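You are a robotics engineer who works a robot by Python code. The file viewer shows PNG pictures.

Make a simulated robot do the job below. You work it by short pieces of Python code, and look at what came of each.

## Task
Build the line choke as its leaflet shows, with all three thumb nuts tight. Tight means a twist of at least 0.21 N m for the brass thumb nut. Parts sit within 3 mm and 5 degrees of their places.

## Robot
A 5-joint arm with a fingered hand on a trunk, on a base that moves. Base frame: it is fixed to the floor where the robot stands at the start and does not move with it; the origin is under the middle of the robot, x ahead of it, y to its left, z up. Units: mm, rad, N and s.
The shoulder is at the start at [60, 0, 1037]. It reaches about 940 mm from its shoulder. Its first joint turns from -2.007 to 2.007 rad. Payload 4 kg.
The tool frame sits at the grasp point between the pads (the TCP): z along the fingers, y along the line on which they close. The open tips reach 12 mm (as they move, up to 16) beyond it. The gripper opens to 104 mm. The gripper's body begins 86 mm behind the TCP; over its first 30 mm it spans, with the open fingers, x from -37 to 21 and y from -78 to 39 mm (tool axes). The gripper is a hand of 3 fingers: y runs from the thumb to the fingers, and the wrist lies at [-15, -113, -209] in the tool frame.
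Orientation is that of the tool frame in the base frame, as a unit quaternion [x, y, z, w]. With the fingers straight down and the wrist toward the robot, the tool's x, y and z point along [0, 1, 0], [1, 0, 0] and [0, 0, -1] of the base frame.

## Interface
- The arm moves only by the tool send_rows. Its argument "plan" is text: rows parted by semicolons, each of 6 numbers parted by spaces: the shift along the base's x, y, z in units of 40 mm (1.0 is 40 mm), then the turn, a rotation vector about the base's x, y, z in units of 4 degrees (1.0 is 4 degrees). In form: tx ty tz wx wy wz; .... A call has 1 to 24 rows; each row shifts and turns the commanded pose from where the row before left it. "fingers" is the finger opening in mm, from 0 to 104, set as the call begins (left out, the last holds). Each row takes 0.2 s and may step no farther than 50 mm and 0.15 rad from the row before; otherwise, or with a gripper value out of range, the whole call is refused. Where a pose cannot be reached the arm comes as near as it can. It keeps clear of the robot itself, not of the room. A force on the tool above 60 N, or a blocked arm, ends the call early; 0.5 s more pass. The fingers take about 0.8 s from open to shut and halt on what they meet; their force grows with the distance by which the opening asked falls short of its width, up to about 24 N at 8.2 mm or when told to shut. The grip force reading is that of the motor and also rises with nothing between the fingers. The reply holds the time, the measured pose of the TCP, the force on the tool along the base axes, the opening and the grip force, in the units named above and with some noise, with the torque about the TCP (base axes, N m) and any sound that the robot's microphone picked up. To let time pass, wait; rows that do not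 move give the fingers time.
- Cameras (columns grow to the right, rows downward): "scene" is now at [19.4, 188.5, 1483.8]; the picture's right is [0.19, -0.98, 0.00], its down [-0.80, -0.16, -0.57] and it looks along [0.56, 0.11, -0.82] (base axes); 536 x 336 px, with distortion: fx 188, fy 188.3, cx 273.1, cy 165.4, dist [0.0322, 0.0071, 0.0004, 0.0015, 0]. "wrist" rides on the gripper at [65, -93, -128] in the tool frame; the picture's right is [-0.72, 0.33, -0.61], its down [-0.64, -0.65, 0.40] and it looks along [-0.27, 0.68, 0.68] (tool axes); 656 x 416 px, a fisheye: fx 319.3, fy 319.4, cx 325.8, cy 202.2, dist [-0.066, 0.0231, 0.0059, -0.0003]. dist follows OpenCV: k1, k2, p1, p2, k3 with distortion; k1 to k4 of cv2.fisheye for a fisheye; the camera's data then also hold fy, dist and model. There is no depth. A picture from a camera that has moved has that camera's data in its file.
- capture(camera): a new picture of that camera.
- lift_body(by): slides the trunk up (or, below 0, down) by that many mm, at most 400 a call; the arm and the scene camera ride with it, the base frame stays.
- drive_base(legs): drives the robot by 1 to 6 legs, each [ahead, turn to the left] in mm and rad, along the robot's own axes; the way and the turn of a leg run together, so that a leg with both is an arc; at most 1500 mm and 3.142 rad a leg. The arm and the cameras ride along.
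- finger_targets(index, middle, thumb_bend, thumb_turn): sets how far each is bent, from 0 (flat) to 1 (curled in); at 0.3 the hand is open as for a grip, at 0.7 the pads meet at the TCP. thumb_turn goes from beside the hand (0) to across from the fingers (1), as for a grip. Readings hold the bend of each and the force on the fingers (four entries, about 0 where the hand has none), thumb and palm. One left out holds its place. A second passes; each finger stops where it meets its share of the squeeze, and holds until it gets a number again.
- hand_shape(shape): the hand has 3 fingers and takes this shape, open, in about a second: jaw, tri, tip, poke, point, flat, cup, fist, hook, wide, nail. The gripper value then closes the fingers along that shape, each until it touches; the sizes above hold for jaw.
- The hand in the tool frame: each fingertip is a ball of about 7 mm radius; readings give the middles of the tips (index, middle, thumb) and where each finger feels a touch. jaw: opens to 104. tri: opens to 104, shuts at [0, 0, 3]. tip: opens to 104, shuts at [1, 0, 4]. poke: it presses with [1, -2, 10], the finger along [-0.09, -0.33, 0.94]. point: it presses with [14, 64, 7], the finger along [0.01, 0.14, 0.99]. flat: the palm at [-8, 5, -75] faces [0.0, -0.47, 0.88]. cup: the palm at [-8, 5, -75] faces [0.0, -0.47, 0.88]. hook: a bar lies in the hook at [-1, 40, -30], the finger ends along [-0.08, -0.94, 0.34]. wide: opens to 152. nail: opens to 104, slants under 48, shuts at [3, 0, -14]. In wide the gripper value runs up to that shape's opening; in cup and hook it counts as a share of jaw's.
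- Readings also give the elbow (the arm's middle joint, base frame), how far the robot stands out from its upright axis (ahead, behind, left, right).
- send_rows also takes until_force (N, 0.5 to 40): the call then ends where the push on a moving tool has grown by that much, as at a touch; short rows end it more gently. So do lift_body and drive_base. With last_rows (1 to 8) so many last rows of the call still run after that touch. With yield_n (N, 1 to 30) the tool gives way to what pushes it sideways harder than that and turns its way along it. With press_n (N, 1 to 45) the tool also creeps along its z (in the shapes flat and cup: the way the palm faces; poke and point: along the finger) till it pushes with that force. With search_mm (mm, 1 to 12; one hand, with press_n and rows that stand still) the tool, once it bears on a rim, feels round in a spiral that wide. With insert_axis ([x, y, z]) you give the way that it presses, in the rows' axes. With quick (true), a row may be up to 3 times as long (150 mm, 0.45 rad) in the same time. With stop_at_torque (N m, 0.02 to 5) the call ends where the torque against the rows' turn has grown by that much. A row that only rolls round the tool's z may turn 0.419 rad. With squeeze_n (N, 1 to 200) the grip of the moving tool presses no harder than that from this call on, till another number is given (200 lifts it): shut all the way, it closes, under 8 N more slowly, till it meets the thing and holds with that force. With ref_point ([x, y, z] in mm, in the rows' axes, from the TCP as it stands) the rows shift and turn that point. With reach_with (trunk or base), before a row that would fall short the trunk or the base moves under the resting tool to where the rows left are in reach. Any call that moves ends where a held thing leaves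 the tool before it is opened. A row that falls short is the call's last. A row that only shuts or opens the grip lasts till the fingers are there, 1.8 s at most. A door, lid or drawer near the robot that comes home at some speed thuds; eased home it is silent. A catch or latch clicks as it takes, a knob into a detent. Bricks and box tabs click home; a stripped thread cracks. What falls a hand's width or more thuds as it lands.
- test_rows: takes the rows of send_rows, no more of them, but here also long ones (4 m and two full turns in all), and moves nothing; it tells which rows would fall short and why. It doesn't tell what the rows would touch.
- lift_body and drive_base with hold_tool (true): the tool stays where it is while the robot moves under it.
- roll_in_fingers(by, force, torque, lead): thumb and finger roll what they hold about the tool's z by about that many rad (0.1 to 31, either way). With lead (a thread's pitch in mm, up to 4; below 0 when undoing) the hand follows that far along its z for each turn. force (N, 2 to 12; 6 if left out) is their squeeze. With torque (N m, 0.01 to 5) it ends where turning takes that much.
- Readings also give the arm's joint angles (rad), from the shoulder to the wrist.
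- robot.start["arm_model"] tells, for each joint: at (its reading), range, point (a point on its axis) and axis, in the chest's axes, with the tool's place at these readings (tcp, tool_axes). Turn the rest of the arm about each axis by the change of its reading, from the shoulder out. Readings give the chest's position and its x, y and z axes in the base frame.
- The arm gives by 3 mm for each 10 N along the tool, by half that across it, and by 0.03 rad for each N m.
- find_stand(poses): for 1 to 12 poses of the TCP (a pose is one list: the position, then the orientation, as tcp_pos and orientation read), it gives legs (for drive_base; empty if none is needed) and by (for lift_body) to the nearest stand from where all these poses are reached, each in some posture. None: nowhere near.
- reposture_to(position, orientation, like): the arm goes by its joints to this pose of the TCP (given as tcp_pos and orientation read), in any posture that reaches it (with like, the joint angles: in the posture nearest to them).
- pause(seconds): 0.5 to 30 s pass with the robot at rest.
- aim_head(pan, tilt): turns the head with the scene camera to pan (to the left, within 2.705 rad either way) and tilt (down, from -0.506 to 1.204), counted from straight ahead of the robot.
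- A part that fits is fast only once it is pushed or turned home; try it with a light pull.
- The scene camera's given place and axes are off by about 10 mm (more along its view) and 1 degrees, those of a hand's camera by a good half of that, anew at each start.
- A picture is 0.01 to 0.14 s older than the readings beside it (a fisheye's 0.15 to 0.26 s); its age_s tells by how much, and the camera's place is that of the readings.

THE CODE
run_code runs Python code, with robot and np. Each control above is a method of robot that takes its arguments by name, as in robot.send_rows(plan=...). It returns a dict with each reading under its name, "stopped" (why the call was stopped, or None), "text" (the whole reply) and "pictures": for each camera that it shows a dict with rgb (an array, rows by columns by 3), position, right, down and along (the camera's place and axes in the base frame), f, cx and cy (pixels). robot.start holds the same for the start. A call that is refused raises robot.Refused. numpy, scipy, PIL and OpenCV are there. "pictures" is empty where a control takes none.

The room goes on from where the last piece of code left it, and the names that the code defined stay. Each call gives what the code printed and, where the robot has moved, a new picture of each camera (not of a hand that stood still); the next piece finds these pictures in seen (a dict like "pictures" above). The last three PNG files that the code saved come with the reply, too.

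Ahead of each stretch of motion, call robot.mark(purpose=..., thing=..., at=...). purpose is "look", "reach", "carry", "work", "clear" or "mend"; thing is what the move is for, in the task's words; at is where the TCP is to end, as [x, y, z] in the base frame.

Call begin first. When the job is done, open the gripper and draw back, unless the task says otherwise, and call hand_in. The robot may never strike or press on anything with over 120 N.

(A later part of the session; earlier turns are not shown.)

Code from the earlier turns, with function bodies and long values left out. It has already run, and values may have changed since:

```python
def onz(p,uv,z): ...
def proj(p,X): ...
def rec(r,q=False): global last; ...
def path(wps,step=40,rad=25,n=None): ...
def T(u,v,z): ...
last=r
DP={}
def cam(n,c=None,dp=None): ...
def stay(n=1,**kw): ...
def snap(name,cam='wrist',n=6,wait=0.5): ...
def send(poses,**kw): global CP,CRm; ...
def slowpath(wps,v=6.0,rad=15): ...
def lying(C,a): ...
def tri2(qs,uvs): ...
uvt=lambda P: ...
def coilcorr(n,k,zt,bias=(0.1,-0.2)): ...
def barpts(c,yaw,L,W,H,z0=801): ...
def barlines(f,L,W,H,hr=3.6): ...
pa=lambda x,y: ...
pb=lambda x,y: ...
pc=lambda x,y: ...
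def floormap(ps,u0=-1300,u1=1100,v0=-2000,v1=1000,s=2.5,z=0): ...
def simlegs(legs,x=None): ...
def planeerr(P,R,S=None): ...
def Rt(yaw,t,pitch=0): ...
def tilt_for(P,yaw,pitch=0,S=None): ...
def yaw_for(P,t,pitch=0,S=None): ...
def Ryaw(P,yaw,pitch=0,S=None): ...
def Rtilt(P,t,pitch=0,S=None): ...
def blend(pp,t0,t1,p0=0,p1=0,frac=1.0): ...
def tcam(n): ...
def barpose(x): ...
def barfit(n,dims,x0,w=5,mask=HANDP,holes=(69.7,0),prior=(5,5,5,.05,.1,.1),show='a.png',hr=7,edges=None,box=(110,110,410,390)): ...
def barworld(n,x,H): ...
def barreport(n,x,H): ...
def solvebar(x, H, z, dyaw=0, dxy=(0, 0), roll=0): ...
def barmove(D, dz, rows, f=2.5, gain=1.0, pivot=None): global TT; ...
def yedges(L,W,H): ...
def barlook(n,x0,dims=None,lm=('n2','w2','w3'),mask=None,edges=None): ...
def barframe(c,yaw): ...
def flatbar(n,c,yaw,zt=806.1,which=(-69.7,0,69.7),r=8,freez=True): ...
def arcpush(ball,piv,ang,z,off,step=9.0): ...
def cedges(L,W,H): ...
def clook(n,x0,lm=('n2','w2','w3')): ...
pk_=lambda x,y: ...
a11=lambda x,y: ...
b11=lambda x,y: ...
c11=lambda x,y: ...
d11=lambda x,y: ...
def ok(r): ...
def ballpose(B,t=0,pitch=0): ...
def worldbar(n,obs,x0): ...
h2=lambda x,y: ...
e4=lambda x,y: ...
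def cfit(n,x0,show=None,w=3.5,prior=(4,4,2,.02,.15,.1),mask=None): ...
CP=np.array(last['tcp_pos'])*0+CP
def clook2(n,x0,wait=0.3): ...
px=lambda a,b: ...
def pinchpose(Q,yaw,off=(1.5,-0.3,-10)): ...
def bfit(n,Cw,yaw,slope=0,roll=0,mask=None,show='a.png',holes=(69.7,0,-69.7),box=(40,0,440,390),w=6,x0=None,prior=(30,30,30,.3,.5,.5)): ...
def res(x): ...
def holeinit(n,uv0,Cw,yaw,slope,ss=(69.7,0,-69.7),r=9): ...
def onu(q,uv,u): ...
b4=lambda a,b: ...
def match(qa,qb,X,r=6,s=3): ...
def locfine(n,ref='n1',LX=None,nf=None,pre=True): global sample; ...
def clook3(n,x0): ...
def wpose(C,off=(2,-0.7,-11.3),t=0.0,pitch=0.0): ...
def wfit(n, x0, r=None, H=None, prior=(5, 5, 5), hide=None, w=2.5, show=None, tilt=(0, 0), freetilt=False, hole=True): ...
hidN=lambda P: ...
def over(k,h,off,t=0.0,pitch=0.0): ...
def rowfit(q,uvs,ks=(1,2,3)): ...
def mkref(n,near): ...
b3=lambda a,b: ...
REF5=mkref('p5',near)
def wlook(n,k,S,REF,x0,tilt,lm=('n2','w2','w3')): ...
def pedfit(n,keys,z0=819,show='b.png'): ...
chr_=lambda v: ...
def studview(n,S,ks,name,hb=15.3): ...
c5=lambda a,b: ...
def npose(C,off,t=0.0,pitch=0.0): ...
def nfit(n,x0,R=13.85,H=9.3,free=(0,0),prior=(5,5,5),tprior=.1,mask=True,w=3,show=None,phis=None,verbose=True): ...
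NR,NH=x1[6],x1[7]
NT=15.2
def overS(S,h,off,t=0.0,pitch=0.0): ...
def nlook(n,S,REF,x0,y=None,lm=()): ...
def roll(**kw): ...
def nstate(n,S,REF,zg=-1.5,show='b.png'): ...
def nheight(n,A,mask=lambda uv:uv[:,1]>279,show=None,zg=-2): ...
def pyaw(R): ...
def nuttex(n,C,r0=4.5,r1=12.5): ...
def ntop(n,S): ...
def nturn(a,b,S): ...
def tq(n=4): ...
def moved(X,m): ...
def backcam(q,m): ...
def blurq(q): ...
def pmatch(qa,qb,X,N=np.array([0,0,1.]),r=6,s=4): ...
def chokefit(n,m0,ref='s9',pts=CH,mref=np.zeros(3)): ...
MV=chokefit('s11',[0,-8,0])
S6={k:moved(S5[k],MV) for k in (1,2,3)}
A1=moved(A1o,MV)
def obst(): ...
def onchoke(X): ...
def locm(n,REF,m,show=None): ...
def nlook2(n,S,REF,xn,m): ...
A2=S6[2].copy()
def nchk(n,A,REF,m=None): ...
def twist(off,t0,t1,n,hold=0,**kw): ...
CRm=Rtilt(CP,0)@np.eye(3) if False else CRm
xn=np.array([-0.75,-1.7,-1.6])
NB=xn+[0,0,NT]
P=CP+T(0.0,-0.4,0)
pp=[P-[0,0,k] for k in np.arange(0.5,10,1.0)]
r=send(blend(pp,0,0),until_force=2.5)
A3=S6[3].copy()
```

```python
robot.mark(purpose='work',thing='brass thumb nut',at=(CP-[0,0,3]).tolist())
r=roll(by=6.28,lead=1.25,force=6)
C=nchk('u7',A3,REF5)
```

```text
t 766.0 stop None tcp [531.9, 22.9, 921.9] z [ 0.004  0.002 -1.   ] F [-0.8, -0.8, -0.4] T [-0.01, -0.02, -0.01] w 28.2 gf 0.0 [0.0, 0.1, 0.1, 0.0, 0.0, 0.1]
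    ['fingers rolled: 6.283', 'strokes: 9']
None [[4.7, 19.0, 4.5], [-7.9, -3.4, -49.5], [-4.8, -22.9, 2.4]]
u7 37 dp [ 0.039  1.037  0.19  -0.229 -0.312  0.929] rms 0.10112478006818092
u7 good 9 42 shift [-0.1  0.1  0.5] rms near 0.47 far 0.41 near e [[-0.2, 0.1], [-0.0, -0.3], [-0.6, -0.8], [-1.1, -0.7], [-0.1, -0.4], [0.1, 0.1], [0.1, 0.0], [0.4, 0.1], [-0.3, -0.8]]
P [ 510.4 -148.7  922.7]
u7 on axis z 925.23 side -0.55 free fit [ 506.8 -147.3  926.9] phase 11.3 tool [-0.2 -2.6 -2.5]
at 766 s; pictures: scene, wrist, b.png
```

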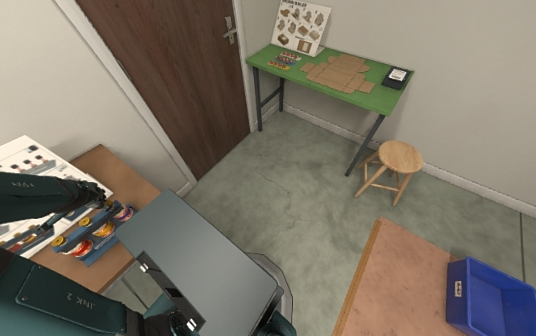

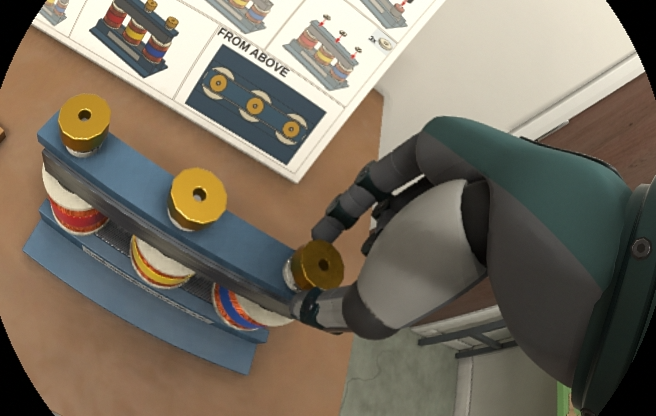

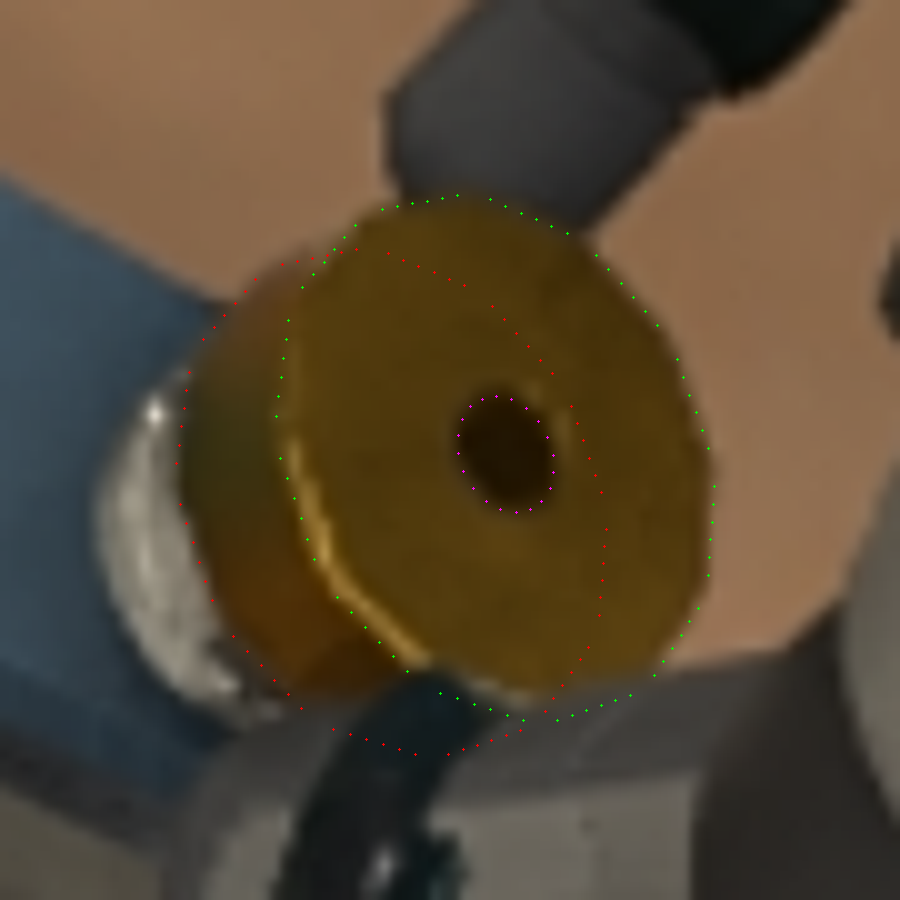

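```python
r=roll(by=20,lead=1.0,force=6)
C=nchk('u8',A3,REF5)
q=cam('u8')
for k,A in ((1,A1),(2,A2)):
    x1,N1=nfit('u8',q['R'].T@(np.r_[A[:2],921.7]-q['P']),NR,NH,prior=(3,3,3),tprior=.002,mask=False,verbose=False); C1=q['P']+q['R']@x1[:3]; print('nut',k,uvt(C1),uvt(onz(q,proj(q,C1),921.7)))
```

```text
t 813.9 stop the wrist has no room to roll tcp [533.5, 23.9, 918.4] z [ 0.004  0.002 -1.   ] F [1.1, 0.2, 0.0] T [0.04, 0.03, 0.05] w 22.4 gf 9.3 [7.8, 0.0, 0.0, 0.0, 7.3, 0.1]
    ['mean force: [0.58, -0.19, 0.03]', 'touch: [[-0.1, 11.0, 3.9], -, [0.6, -16.5, 2.6]]', 'fingers rolled: 14.19', 'strokes: 20']
[[-0.1, 11.0, 3.9], None, [0.6, -16.5, 2.6]] [[0.0, 16.3, 3.6], [-8.7, -2.0, -58.2], [0.1, -22.3, 2.1]]
u8 36 dp [-1.043  0.061  0.422  0.204 -0.131  0.579] rms 0.10220447570811027
u8 good 8 41 shift [-0.3  0.2  0.9] rms near 0.41 far 0.59 near e [[-0.4, 0.0], [-0.1, -0.4], [-0.5, -0.7], [-0.8, -0.5], [-0.2, -0.5], [0.1, 0.1], [-0.0, 0.1], [0.3, 0.5]]
P [ 511.2 -148.1  919.7]
u8 on axis z 922.37 side -0.66 free fit [ 506.7 -147.3  924.2] phase 25.8 tool [-1.  -3.3 -2.6]
nut 1 [509.6  -9.7 922.5] [510.2  -9.3 921.7]
nut 2 [509.  -79.1 921.7] [509.1 -79.1 921.7]
at 814 s; pictures: scene, wrist, b.png
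```

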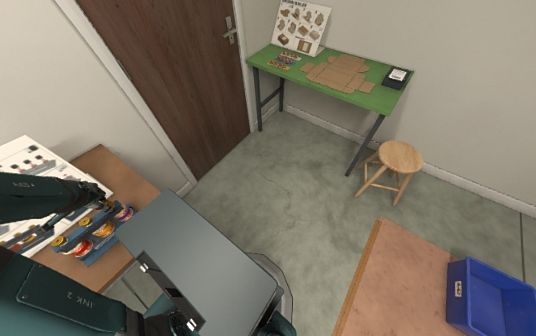

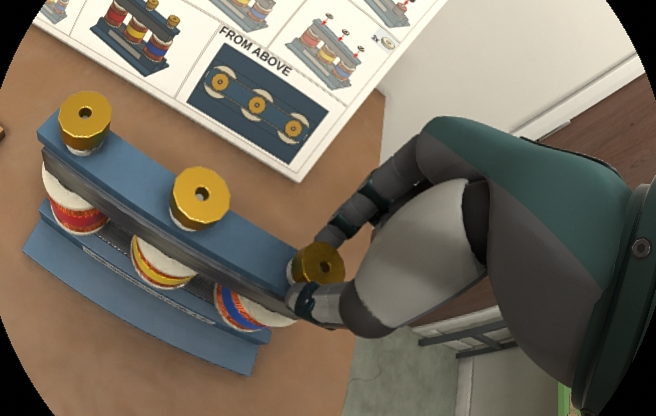

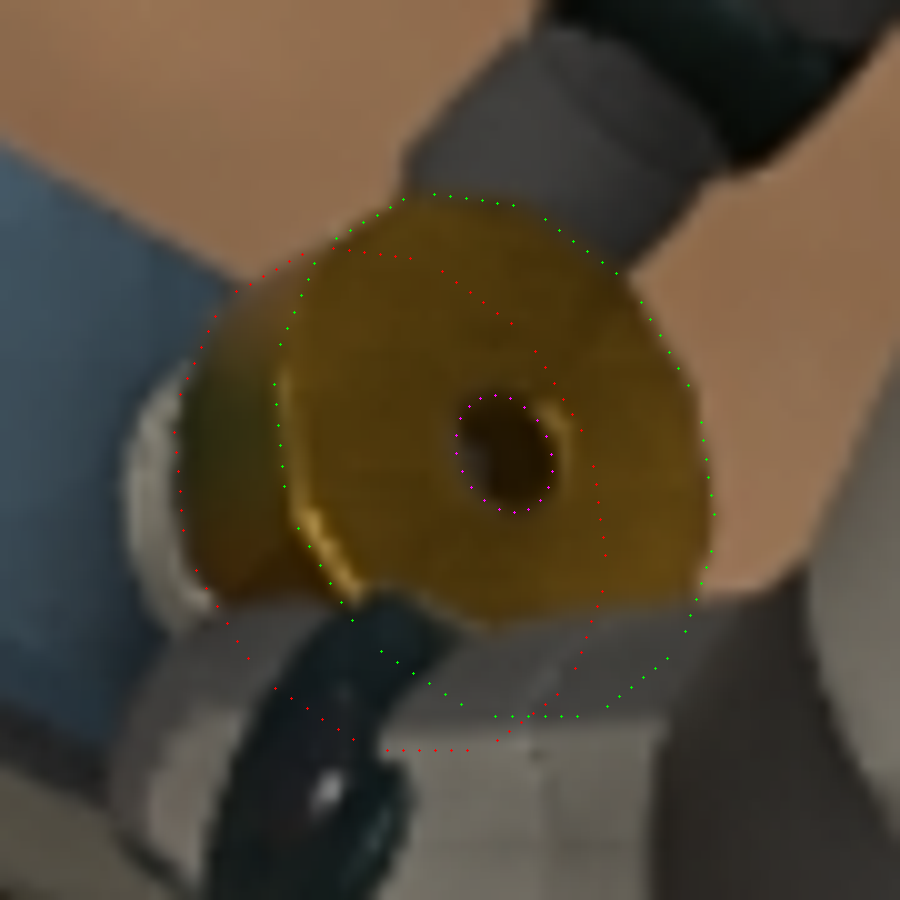

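```python
q=cam('u8'); xg=np.array([-1.2,-3.0,-2.2]); Cmid=CP+CRm@(xg+[0,0,4.5])   # middle of the head, in commanded coordinates
OFFT=np.array([0.3,-2.3,3.4])
robot.mark(purpose='work',thing='brass thumb nut',at=CP.tolist())
poses=[(CP.copy(),CRm.copy())]+[npose(Cmid,OFFT,np.radians(t)) for t in (-3,-7,-10,-10,-10)]
ok(send(poses,fingers=32))
def nsee(n,off,show='b.png',y=None):
    """nut in the tool frame, and its phase in the room, from the picture alone"""
    snap(n); DP[n]=np.zeros(6); q=cam(n); up=q['R'].T@np.array([0,0,1.]); x0=np.array(off,float)+up*4.5
    x,N=nfit(n,x0,NR,NH,prior=(3,3,3),tprior=.002,show=show,mask=lambda uv:uv[:,1]>281,w=4,verbose=False)
    R3=q['R']@np.cross([0,1,0],N); ph=(np.degrees(np.arctan2(R3[1],R3[0])+x[3]))%30
    o=tcam(n)['position']; d=x[:3]-o; z=921.8; s=(z-q['position'][2])/((q['R']@d)[2]); xm=o+d*s-up*4.5
    print(n,'mid free',(x[:3]-up*4.5).round(1),'mid at z 921.8',xm.round(1),'phase %.1f'%ph,'hand yaw %.1f'%pyaw(q['R'])); return x[:3]-up*4.5,xm,ph
nsee('u9',OFFT); print(last['fingertips'])
```

```text
t 815.9 stop None tcp [531.2, 22.4, 921.7] z [ 0.062 -0.157 -0.986] F [-0.2, 0.3, 1.0] T [0.05, 0.0, 0.01] w 31.6 gf 0.0 [0.0, 0.1, 0.0, 0.1, 0.0, 0.1]
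    ['mean force: [-0.1, -0.11, 0.06]', "joints allow a turn about the tool's z of: [0.0, 0.0]"]
u9 mid free [ 1.3 -2.3  3.6] mid at z 921.8 [ 1.3 -2.2  3.8] phase 25.9 hand yaw 22.0
[[0.0, 22.0, 3.2], [-8.2, -4.2, -48.3], [-0.2, -23.7, 3.1]]
at 816 s; pictures: scene, wrist, b.png
```

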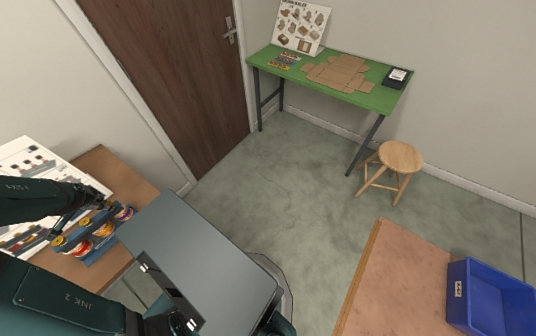

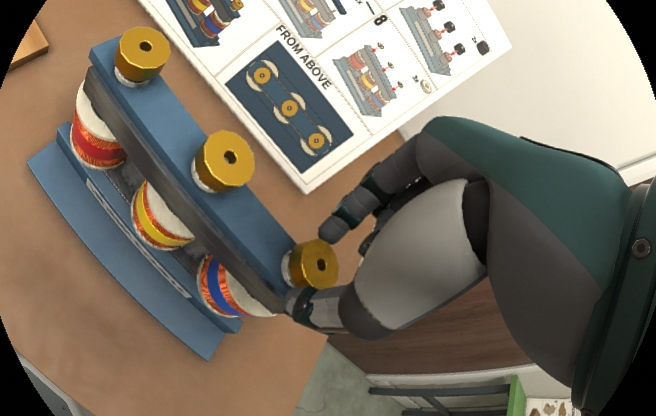

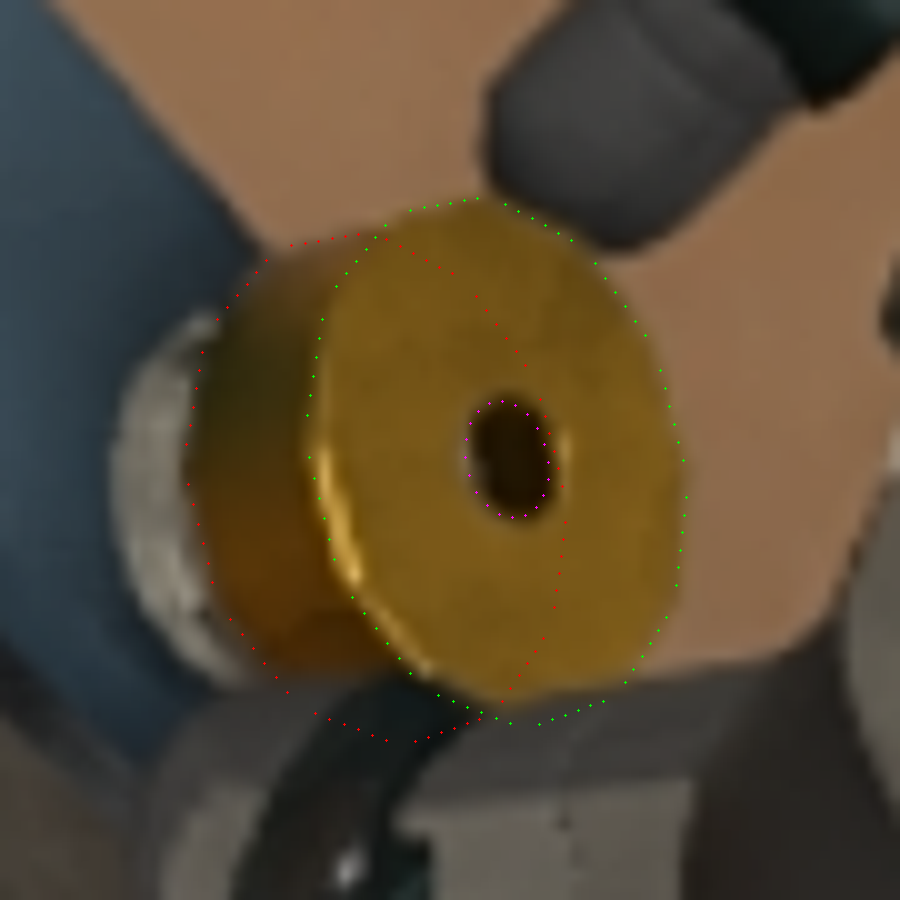

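```python
P=CP+CRm@np.array([0.9,0,0.2]); R=Rtilt(P,np.radians(-10))
r=send([(P,R)]*5,fingers=17,squeeze_n=13); print(r['fingertips'])
nsee('u10',OFFT)
```

```text
t 817.4 stop None tcp [530.2, 23.4, 919.3] z [ 0.062 -0.157 -0.986] F [0.8, 0.3, 0.5] T [0.0, 0.02, -0.01] w 24.5 gf 13.2 [10.5, 0.0, 0.1, 0.0, 10.3, 0.0]
    ['mean force: [0.32, -0.64, 0.18]', 'touch: [[0.5, 14.1, 3.9], -, [-1.1, -13.8, 2.6]]', "joints allow a turn about the tool's z of: [0.0, 0.0]"]
[[0.3, 16.9, 4.6], [-7.1, -3.5, -55.1], [0.2, -20.5, 2.7]]
u10 mid free [ 0.5 -2.   2.5] mid at z 921.8 [ 0.4 -1.9  2.7] phase 0.0 hand yaw 21.9
at 817 s; pictures: scene, wrist, b.png
```

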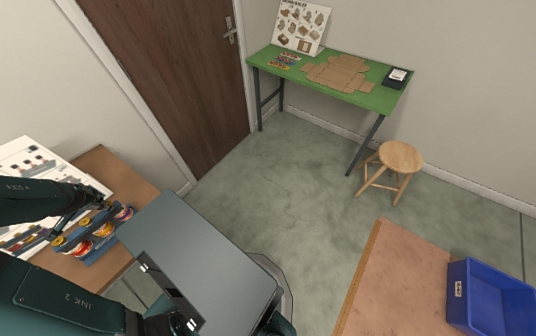

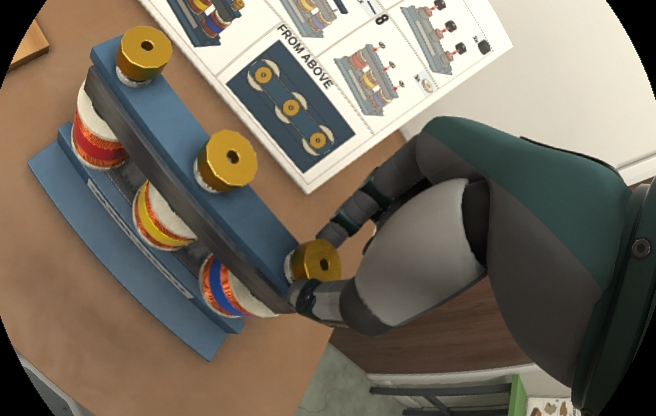

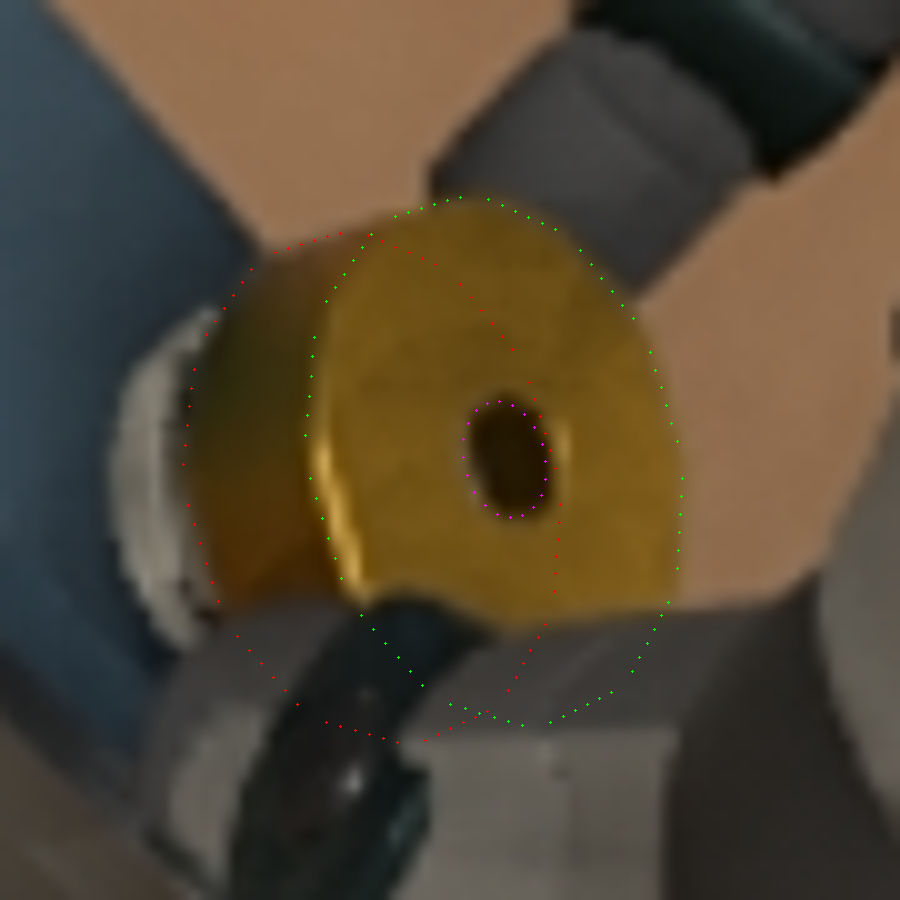

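```python
OFFN=np.array([0.3,-1.9,3.0])
r=twist(OFFN,-10,3,7,stop_at_torque=0.26,until_force=8); print(r['fingertips'])
tq(2)
nsee('u11',OFFT)
```

```text
t 819.9 stop None tcp [530.0, 24.1, 920.1] z [-0.007  0.053 -0.999] F [0.5, 0.1, 0.4] T [-0.03, 0.0, 0.17] w 23.0 gf 13.2 [11.5, 0.0, 0.1, 0.0, 12.0, 0.0]
    ['touch: [[-0.1, 12.8, 4.3], -, [-1.8, -15.2, 1.7]]', "joints allow a turn about the tool's z of: [0.0, 0.0]"]
[[0.7, 16.7, 3.8], [-7.3, -3.1, -59.1], [-2.0, -20.5, 2.0]]
Tz [0.17 0.16 0.17] mean T [ 0.007 -0.003  0.167] F [-0.2 -0.7  0.5] ff [11.7, 0.0, 0.0, 0.0, 12.6, 0.1] tips [0.7, 16.7, 3.8] [-0.5, -19.5, 2.9]
u11 mid free [-0.4 -2.7  1.5] mid at z 921.8 [-0.9 -2.   2.6] phase 24.8 hand yaw 3.8
at 821 s; pictures: scene, wrist, b.png
```

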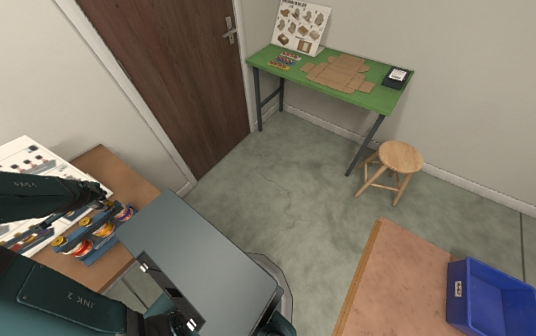

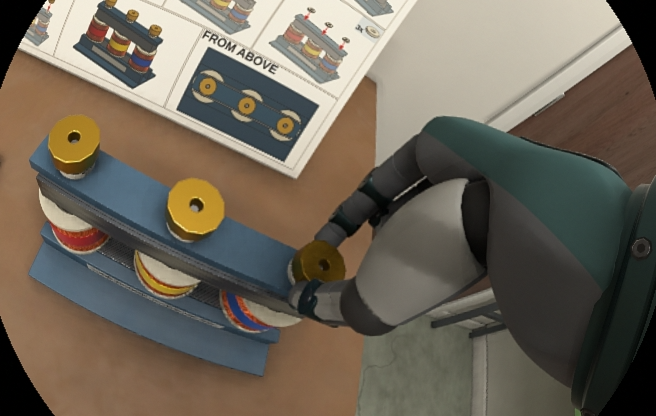

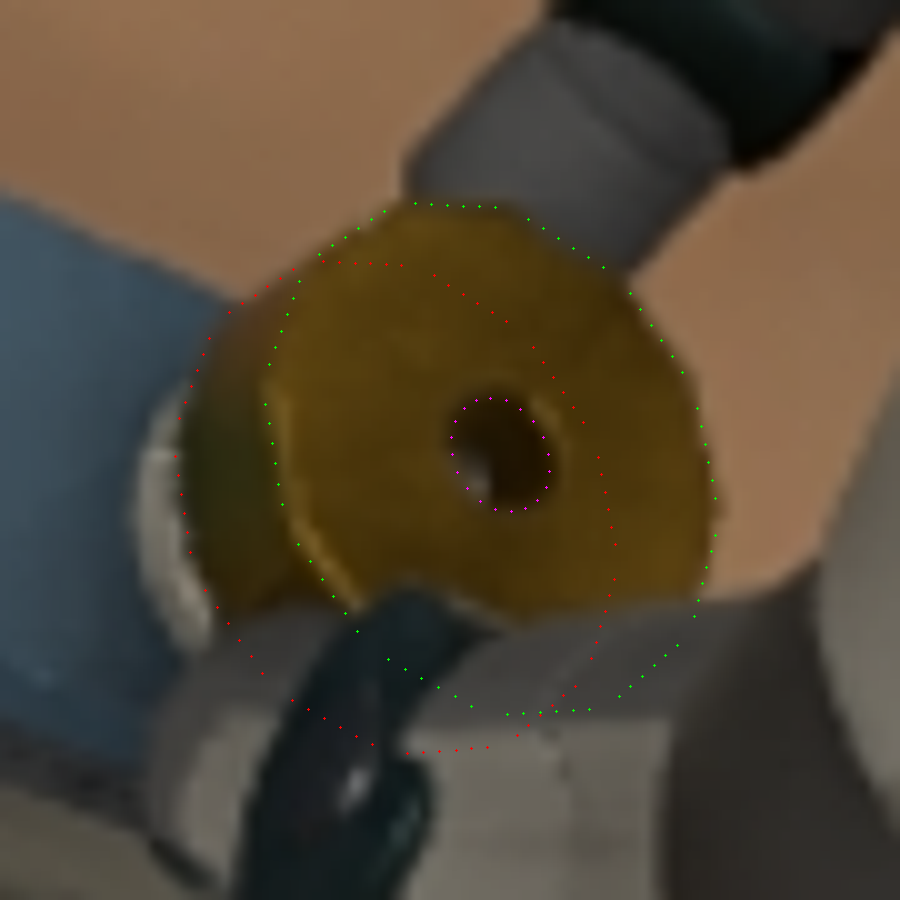

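```python
r=twist(OFFN,3,15,6,stop_at_torque=0.14,until_force=8); print(r['fingertips'])
tq(3)
nsee('u12',OFFT)
```

```text
t 822.5 stop None tcp [529.9, 25.7, 918.7] z [ 0.054  0.257 -0.965] F [0.0, 5.4, -0.6] T [-0.01, -0.03, 0.18] w 22.4 gf 13.2 [12.0, 0.1, 0.1, 0.1, 10.6, 0.1]
    ['touch: [[-1.2, 12.3, 2.8], -, [0.6, -14.4, 2.3]]', "joints allow a turn about the tool's z of: [0.0, 0.0]"]
[[1.8, 15.6, 4.4], [-7.3, -3.1, -59.1], [2.1, -19.0, 2.4]]
Tz [0.18 0.21 0.16 0.16] mean T [ 0.002 -0.025  0.178] F [-0.3  5.8 -0.4] ff [12.1, 0.1, 0.0, 0.0, 11.2, 0.0] tips [1.8, 15.6, 4.4] [2.1, -19.0, 2.4]
u12 mid free [-2.7 -1.9  1.2] mid at z 921.8 [-2.6 -2.1  0.9] phase 28.3 hand yaw -12.5
at 824 s; pictures: scene, wrist, b.png
```

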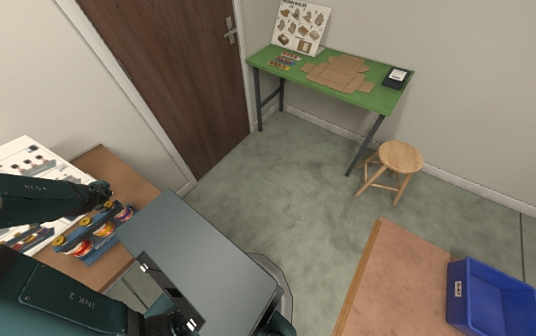

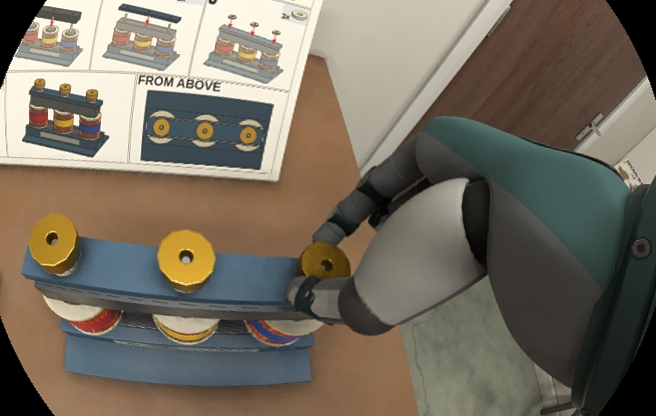

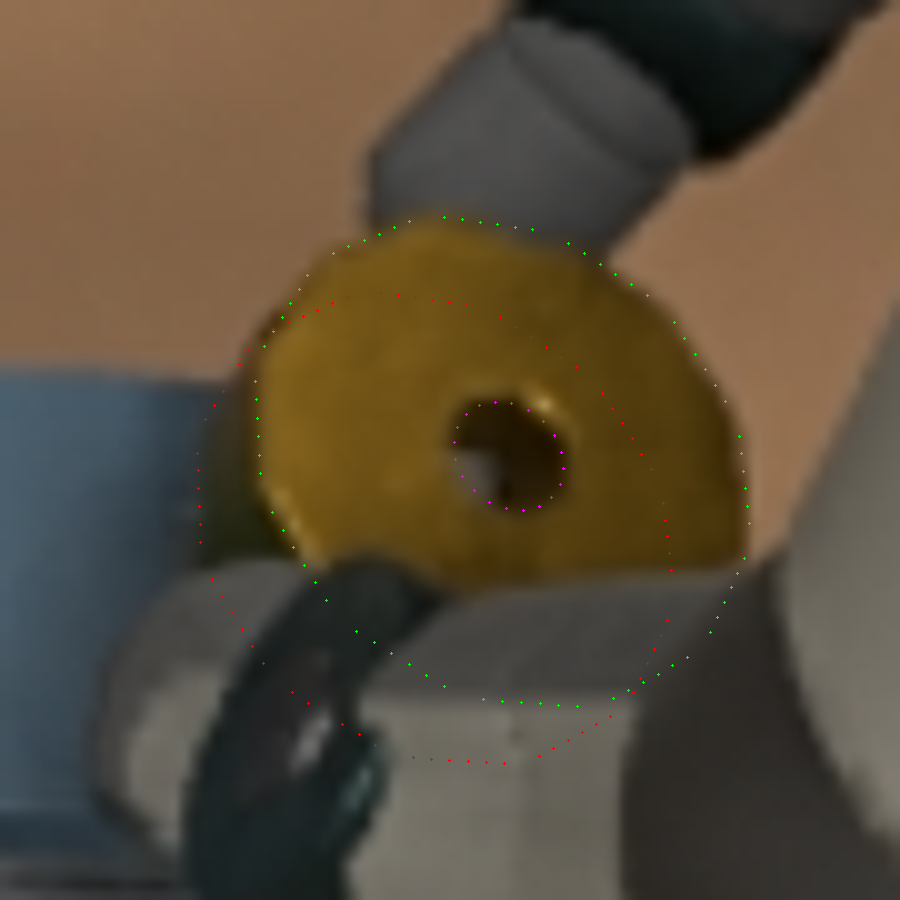

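```python
Cm3=CP+CRm@OFFN; print(uvt(Cm3),uvt(Cmid))
OFF3=np.array([-0.2,0.0,3.4])
P0,R0=npose(Cm3,OFF3,np.radians(-8))
robot.mark(purpose='reach',thing='brass thumb nut',at=P0.tolist())
ok(stay(2,fingers=38))
pp=slowpath([P0+[0,0,25]],v=8); ts=np.radians(np.linspace(15,-8,len(pp)+1)[1:]); print(len(pp))
ok(send([(p,Rtilt(p,t)) for p,t in zip(pp,ts)]))
r=robot.hand_shape(shape='tri'); rec(r)
pp=slowpath([P0],v=7); pp=pp+[pp[-1]]
r=ok(send([(p,Rtilt(p,np.radians(-8))) for p in pp],fingers=36,until_force=4)); print(r['fingertips'])
nsee('v1',OFF3)
```

```text
[ 510.  -148.8  916.1] [ 509.6 -149.7  916.1]
t 826.5 stop None tcp [532.3, 26.3, 919.7] z [ 0.056  0.256 -0.965] F [-1.0, 0.1, 0.3] T [-0.04, 0.02, -0.01] w 40.3 gf 0.0 [0.1, 0.0, 0.0, 0.0, 0.0, 0.0]
    ['mean force: [-0.04, -0.06, -0.09]', "joints allow a turn about the tool's z of: [0.0, 0.0]"]
6
t 828.1 stop None tcp [530.4, 23.3, 945.0] z [ 0.042 -0.13  -0.991] F [-0.3, 0.0, 0.1] T [0.01, -0.01, -0.02] w 40.3 gf 0.1 [0.0, 0.0, 0.0, 0.1, 0.0, 0.1]
    ["joints allow a turn about the tool's z of: [0.0, 0.0]"]
t 829.0 stop None tcp [530.4, 23.6, 944.9] z [ 0.042 -0.128 -0.991] F [0.4, -0.1, 0.5] T [-0.02, -0.01, -0.03] w 93.9 gf 0.1 [0.0, 0.0, 0.0, 0.0, 0.1, 0.0]
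t 830.8 stop None tcp [527.7, 22.9, 920.5] z [ 0.042 -0.128 -0.991] F [0.3, -0.3, 0.8] T [0.0, 0.01, 0.02] w 35.8 gf 0.0 [0.1, 0.0, 0.1, 0.0, 0.0, 0.0]
    ["joints allow a turn about the tool's z of: [0.0, 0.0]"]
[[8.9, 26.0, 3.9], [-8.8, 25.3, 3.9], [0.3, -25.5, 2.9]]
v1 mid free [ 0.8 -1.5  2.8] mid at z 921.8 [ 0.6 -1.2  3.2] phase 29.1 hand yaw 19.2
at 831 s; pictures: scene, wrist, b.png
```

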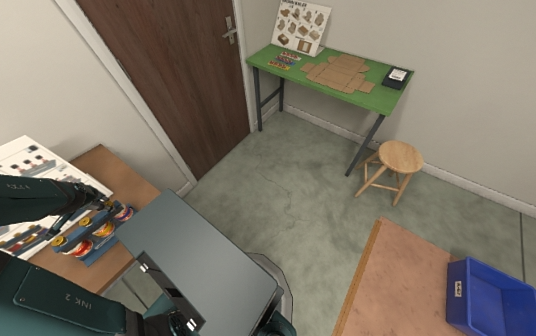

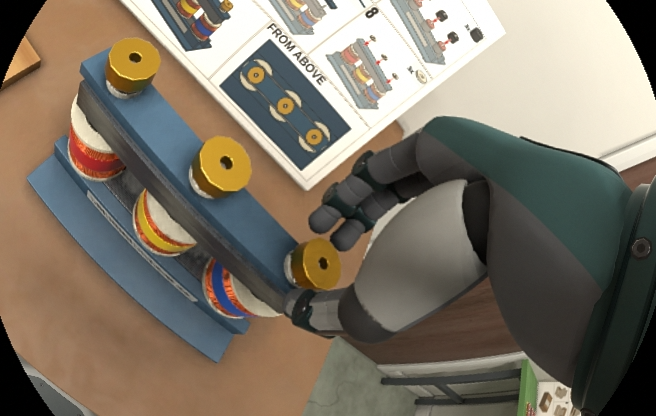

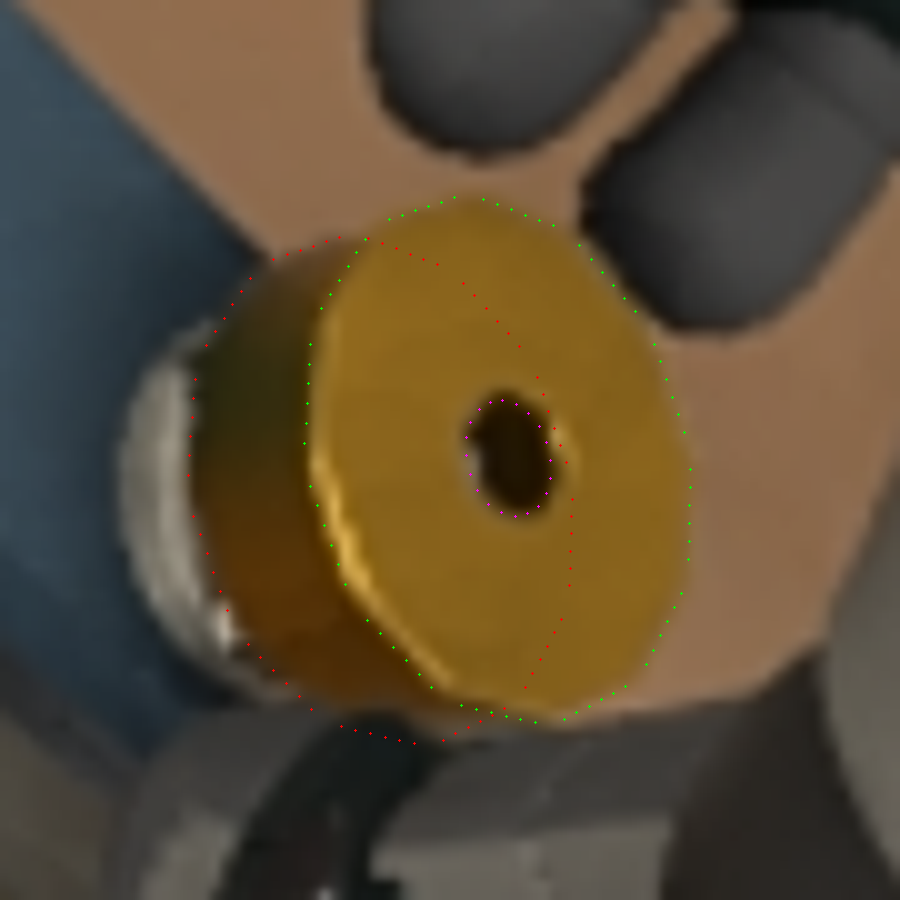

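```python
robot.mark(purpose='work',thing='brass thumb nut',at=CP.tolist())
P=CP+CRm@np.array([0.6,-1.0,-0.2]); R=Rtilt(P,np.radians(-8))
r=send([(P,R)]*5,fingers=15,squeeze_n=20); print(r['fingertips'])
nsee('v2',OFF3)
```

```text
t 832.2 stop None tcp [528.5, 23.5, 921.0] z [ 0.042 -0.128 -0.991] F [-0.7, 0.2, -0.3] T [0.02, -0.01, -0.01] w 20.7 gf 12.3 [5.2, 7.5, 0.0, 0.1, 12.0, 0.1]
    ['mean force: [0.78, 0.37, 0.05]', 'touch: [[6.9, 11.7, 3.4], [-7.2, 14.3, 4.2], [-0.2, -12.5, 2.2]]', "joints allow a turn about the tool's z of: [0.0, 0.0]"]
[[9.5, 17.2, 4.5], [-8.8, 18.2, 3.6], [0.2, -17.7, 2.8]]
v2 mid free [-0.4 -0.5  2.4] mid at z 921.8 [-1.   0.3  3.5] phase 24.5 hand yaw 19.2
at 832 s; pictures: scene, wrist, b.png
```

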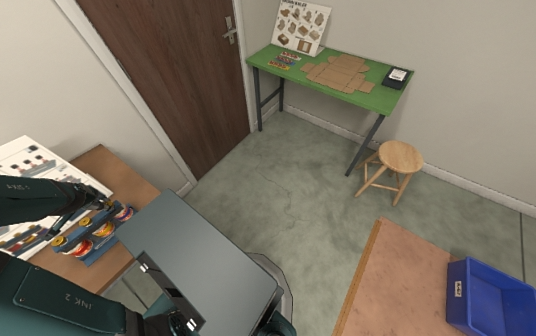

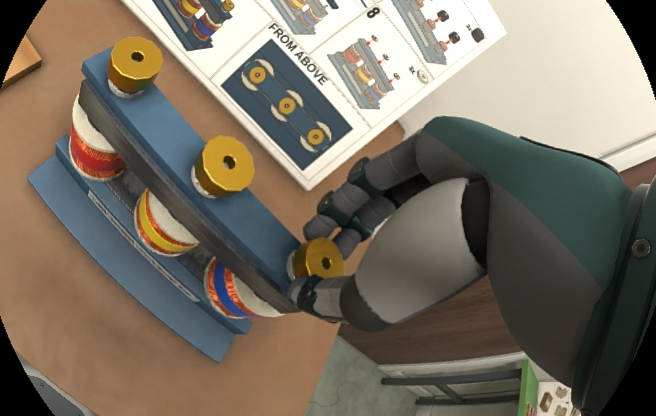

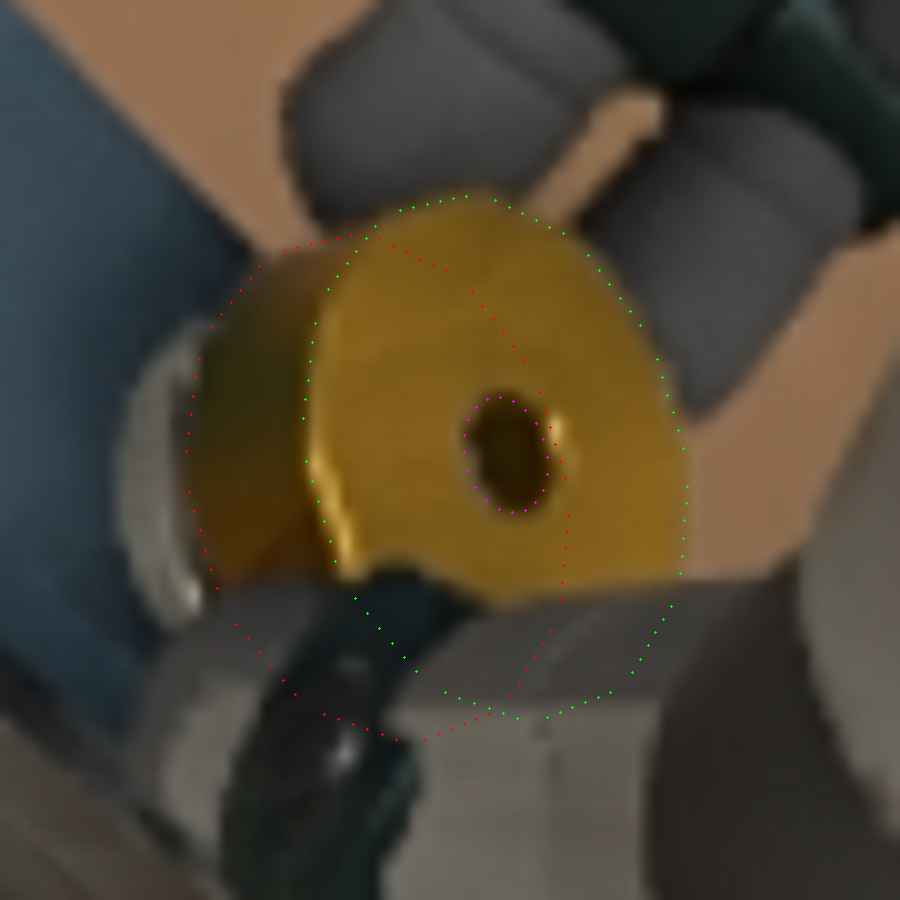

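```python
r=stay(3,fingers=11.5,squeeze_n=22); print(r['fingertips'])
```

```text
t 832.9 stop None tcp [528.5, 23.3, 921.0] z [ 0.042 -0.128 -0.991] F [-0.1, 0.3, 1.1] T [0.04, -0.03, 0.01] w 20.7 gf 15.9 [5.5, 8.5, 0.1, 0.0, 13.4, 0.0]
    ['mean force: [0.53, -0.43, -0.3]', 'touch: [[7.4, 11.9, 4.4], [-7.1, 14.0, 4.0], [0.1, -12.8, 3.1]]', "joints allow a turn about the tool's z of: [0.0, 0.0]"]
[[9.2, 16.4, 4.4], [-8.8, 18.2, 3.6], [0.2, -17.7, 2.8]]
at 833 s; pictures: scene, wrist
```

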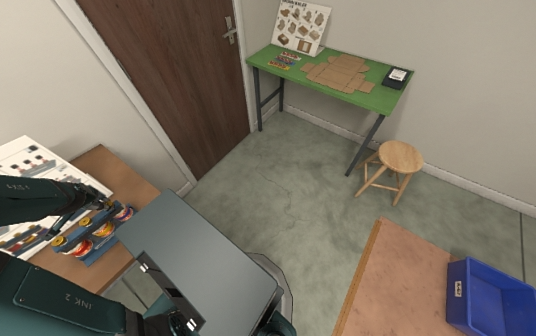

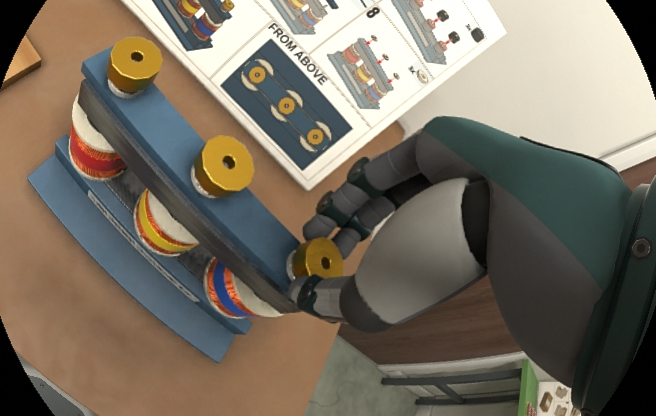

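```python
for i in range(2):
    r=robot.pause(seconds=0.5); rec(r); print(r['fingertips'])
```

```text
t 833.4 stop None tcp [528.5, 23.3, 921.0] z [ 0.043 -0.126 -0.991] F [0.9, -1.0, 0.6] T [0.01, -0.01, -0.06] w 20.7 gf 15.5 [5.6, 8.5, 0.0, 0.0, 13.5, 0.1]
    ['mean force: [0.18, -0.23, 0.14]', 'touch: [[7.1, 12.2, 3.3], [-7.0, 13.9, 4.6], [0.1, -13.3, 3.3]]']
[[9.2, 16.4, 4.4], [-8.8, 18.2, 3.6], [0.2, -17.7, 2.8]]
t 833.9 stop None tcp [528.5, 23.3, 921.0] z [ 0.042 -0.128 -0.991] F [0.0, -0.3, 0.0] T [0.0, -0.02, -0.03] w 20.7 gf 15.2 [5.6, 8.5, 0.0, 0.0, 13.4, 0.0]
    ['mean force: [0.24, -0.31, -0.01]', 'touch: [[7.3, 12.0, 3.7], [-6.7, 13.7, 3.3], [-0.9, -13.1, 3.3]]']
[[9.2, 16.4, 4.4], [-8.8, 18.2, 3.6], [0.2, -17.7, 2.8]]
at 834 s; pictures: scene, wrist
```

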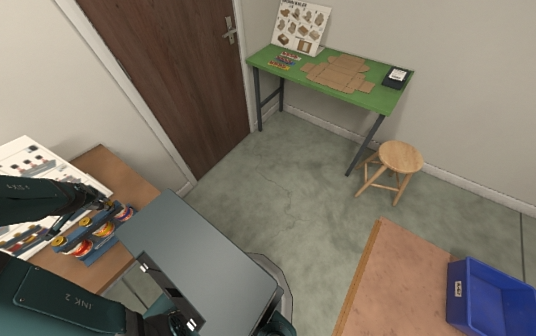

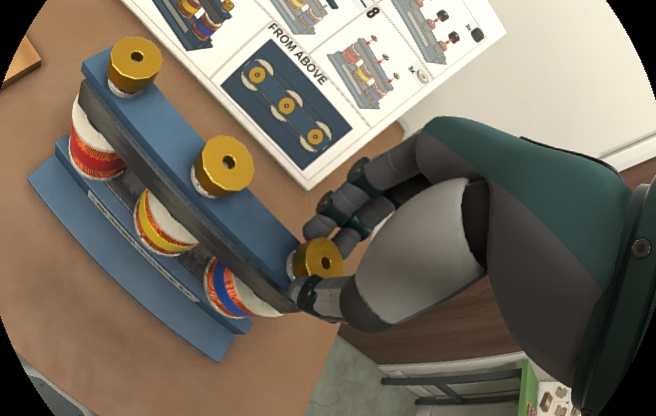

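```python
r=stay(3,fingers=6,squeeze_n=22); print(r['fingertips'])
```

```text
t 834.7 stop None tcp [528.5, 23.3, 921.0] z [ 0.042 -0.128 -0.991] F [0.3, -1.2, -0.3] T [-0.01, -0.03, 0.01] w 20.7 gf 14.8 [5.6, 8.5, 0.0, 0.1, 13.5, 0.0]
    ['mean force: [0.25, -0.4, 0.33]', 'touch: [[7.5, 11.8, 3.3], [-5.5, 13.3, 5.0], [0.1, -12.7, 2.9]]', "joints allow a turn about the tool's z of: [0.0, 0.0]"]
[[9.2, 16.4, 4.4], [-8.8, 18.2, 3.6], [0.2, -17.7, 2.8]]
at 835 s; pictures: scene, wrist
```

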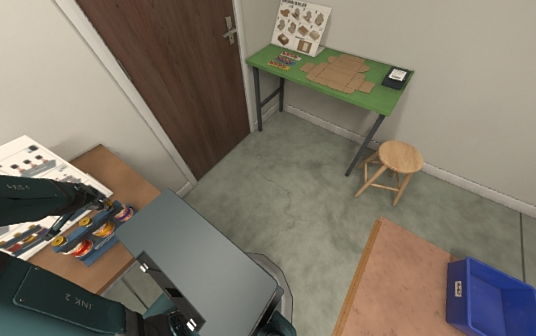

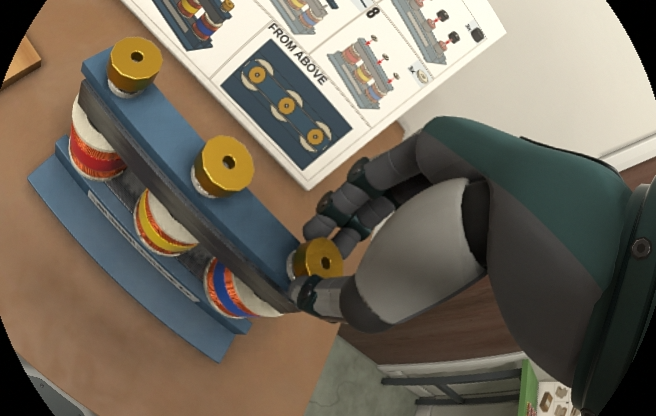

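```python
OFFN=np.array([-0.3,0.0,3.3])
r=twist(OFFN,-8,4,6,stop_at_torque=0.3,until_force=8); print(r['fingertips'])
tq(3)
nsee('v3',OFF3)
```

```text
t 837.0 stop None tcp [528.3, 23.5, 921.2] z [-0.007  0.068 -0.998] F [0.7, 1.6, -0.9] T [0.01, -0.03, 0.18] w 19.2 gf 21.8 [10.4, 12.7, 0.0, 0.0, 19.5, 0.0]
    ['touch: [[6.4, 11.3, 3.0], [-7.0, 14.0, 3.8], [-2.4, -11.7, 1.9]]', "joints allow a turn about the tool's z of: [0.0, 0.0]"]
[[9.2, 16.4, 4.4], [-8.6, 17.9, 3.5], [-2.6, -16.3, 2.4]]
Tz [0.18 0.21 0.23 0.23] mean T [-0.015 -0.05   0.212] F [ 1.   0.5 -0.8] ff [11.6, 12.5, 0.1, 0.0, 19.5, 0.0] tips [9.2, 16.4, 4.4] [-1.0, -17.5, 2.2]
v3 mid free [-1.   0.1  2.4] mid at z 921.8 [-1.3  0.6  3. ] phase 23.3 hand yaw 2.7
at 839 s; pictures: scene, wrist, b.png
```

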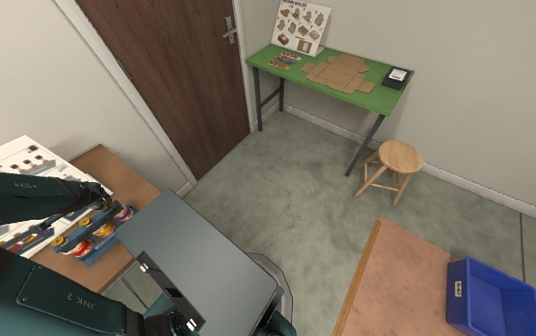

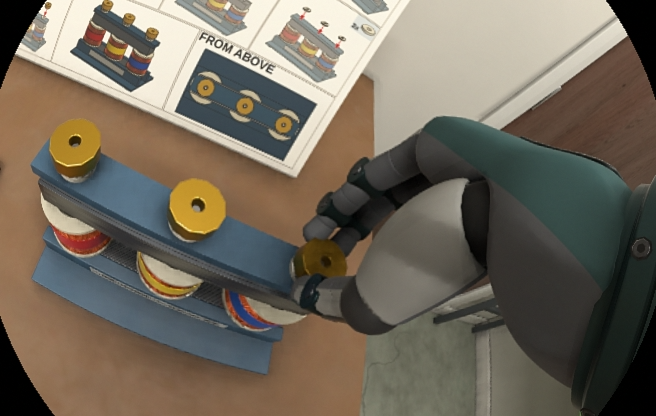

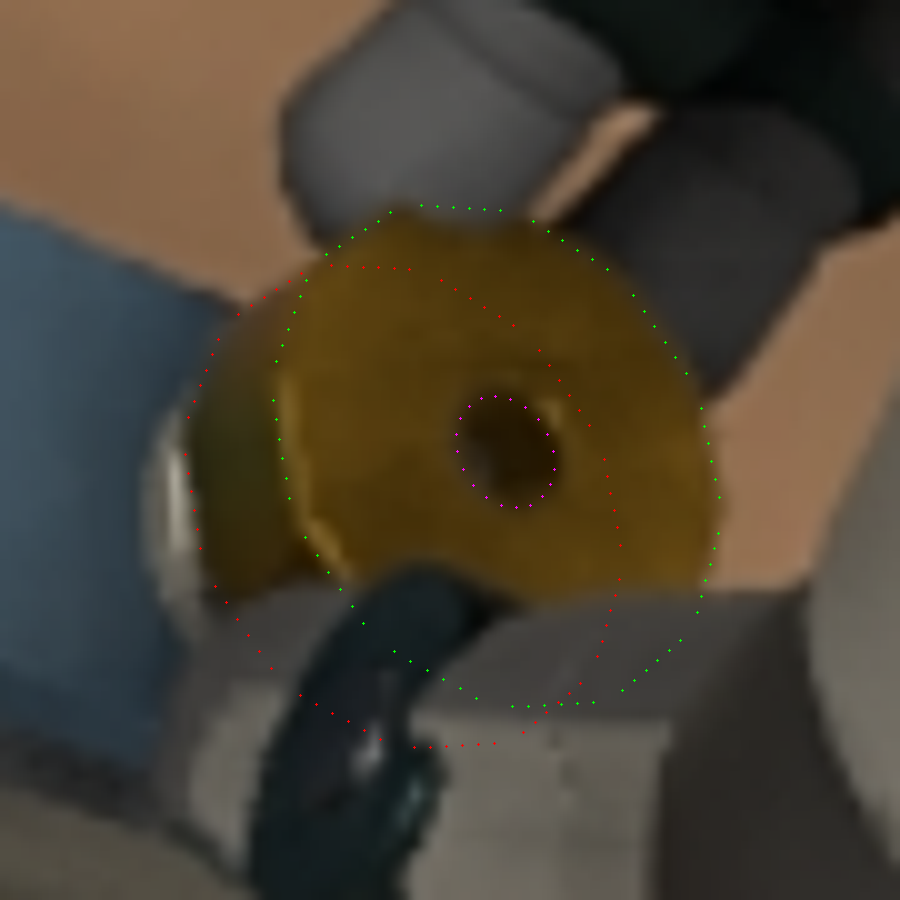

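```python
r=twist(OFFN,4,12,4,stop_at_torque=0.15,until_force=8); print(r['fingertips'])
tq(4)
nsee('v4',OFF3)
```

```text
t 840.1 stop stopped in row 4: the force on the tool changed by as much as was asked; the commanded pose now lies on the row's line, as far along as the tool got tcp [529.5, 26.0, 921.0] z [ 0.025  0.18  -0.983] F [5.7, 7.6, -0.5] T [-0.02, 0.02, 0.04] w 18.5 gf 22.3 [5.6, 14.0, 0.0, 0.0, 16.8, 0.0]
    ['touch: [[5.2, 9.8, 1.8], [-7.8, 14.3, 4.6], [6.6, -6.8, 0.8]]', "joints allow a turn about the tool's z of: [0.0, 0.0]", "stopped in row 4: the force on the tool changed by as much as was asked; the commanded pose now lies on the row's line, as far along as the tool got"]
[[8.3, 13.1, 3.7], [-9.4, 17.2, 4.2], [9.9, -10.7, 2.4]]
Tz [ 0.04  0.03 -0.07 -0.04 -0.06] mean T [ 0.018  0.018 -0.02 ] F [ 4.6 11.5  0.1] ff [3.1, 15.2, 0.1, 0.0, 24.5, 0.1] tips [7.5, 11.8, 3.1] [6.8, -10.7, 0.9]
v4 mid free [-1.2 -1.4  4.4] mid at z 921.8 [-1.5 -0.9  5. ] phase 10.5 hand yaw -6.2
at 842 s; pictures: scene, wrist, b.png
```

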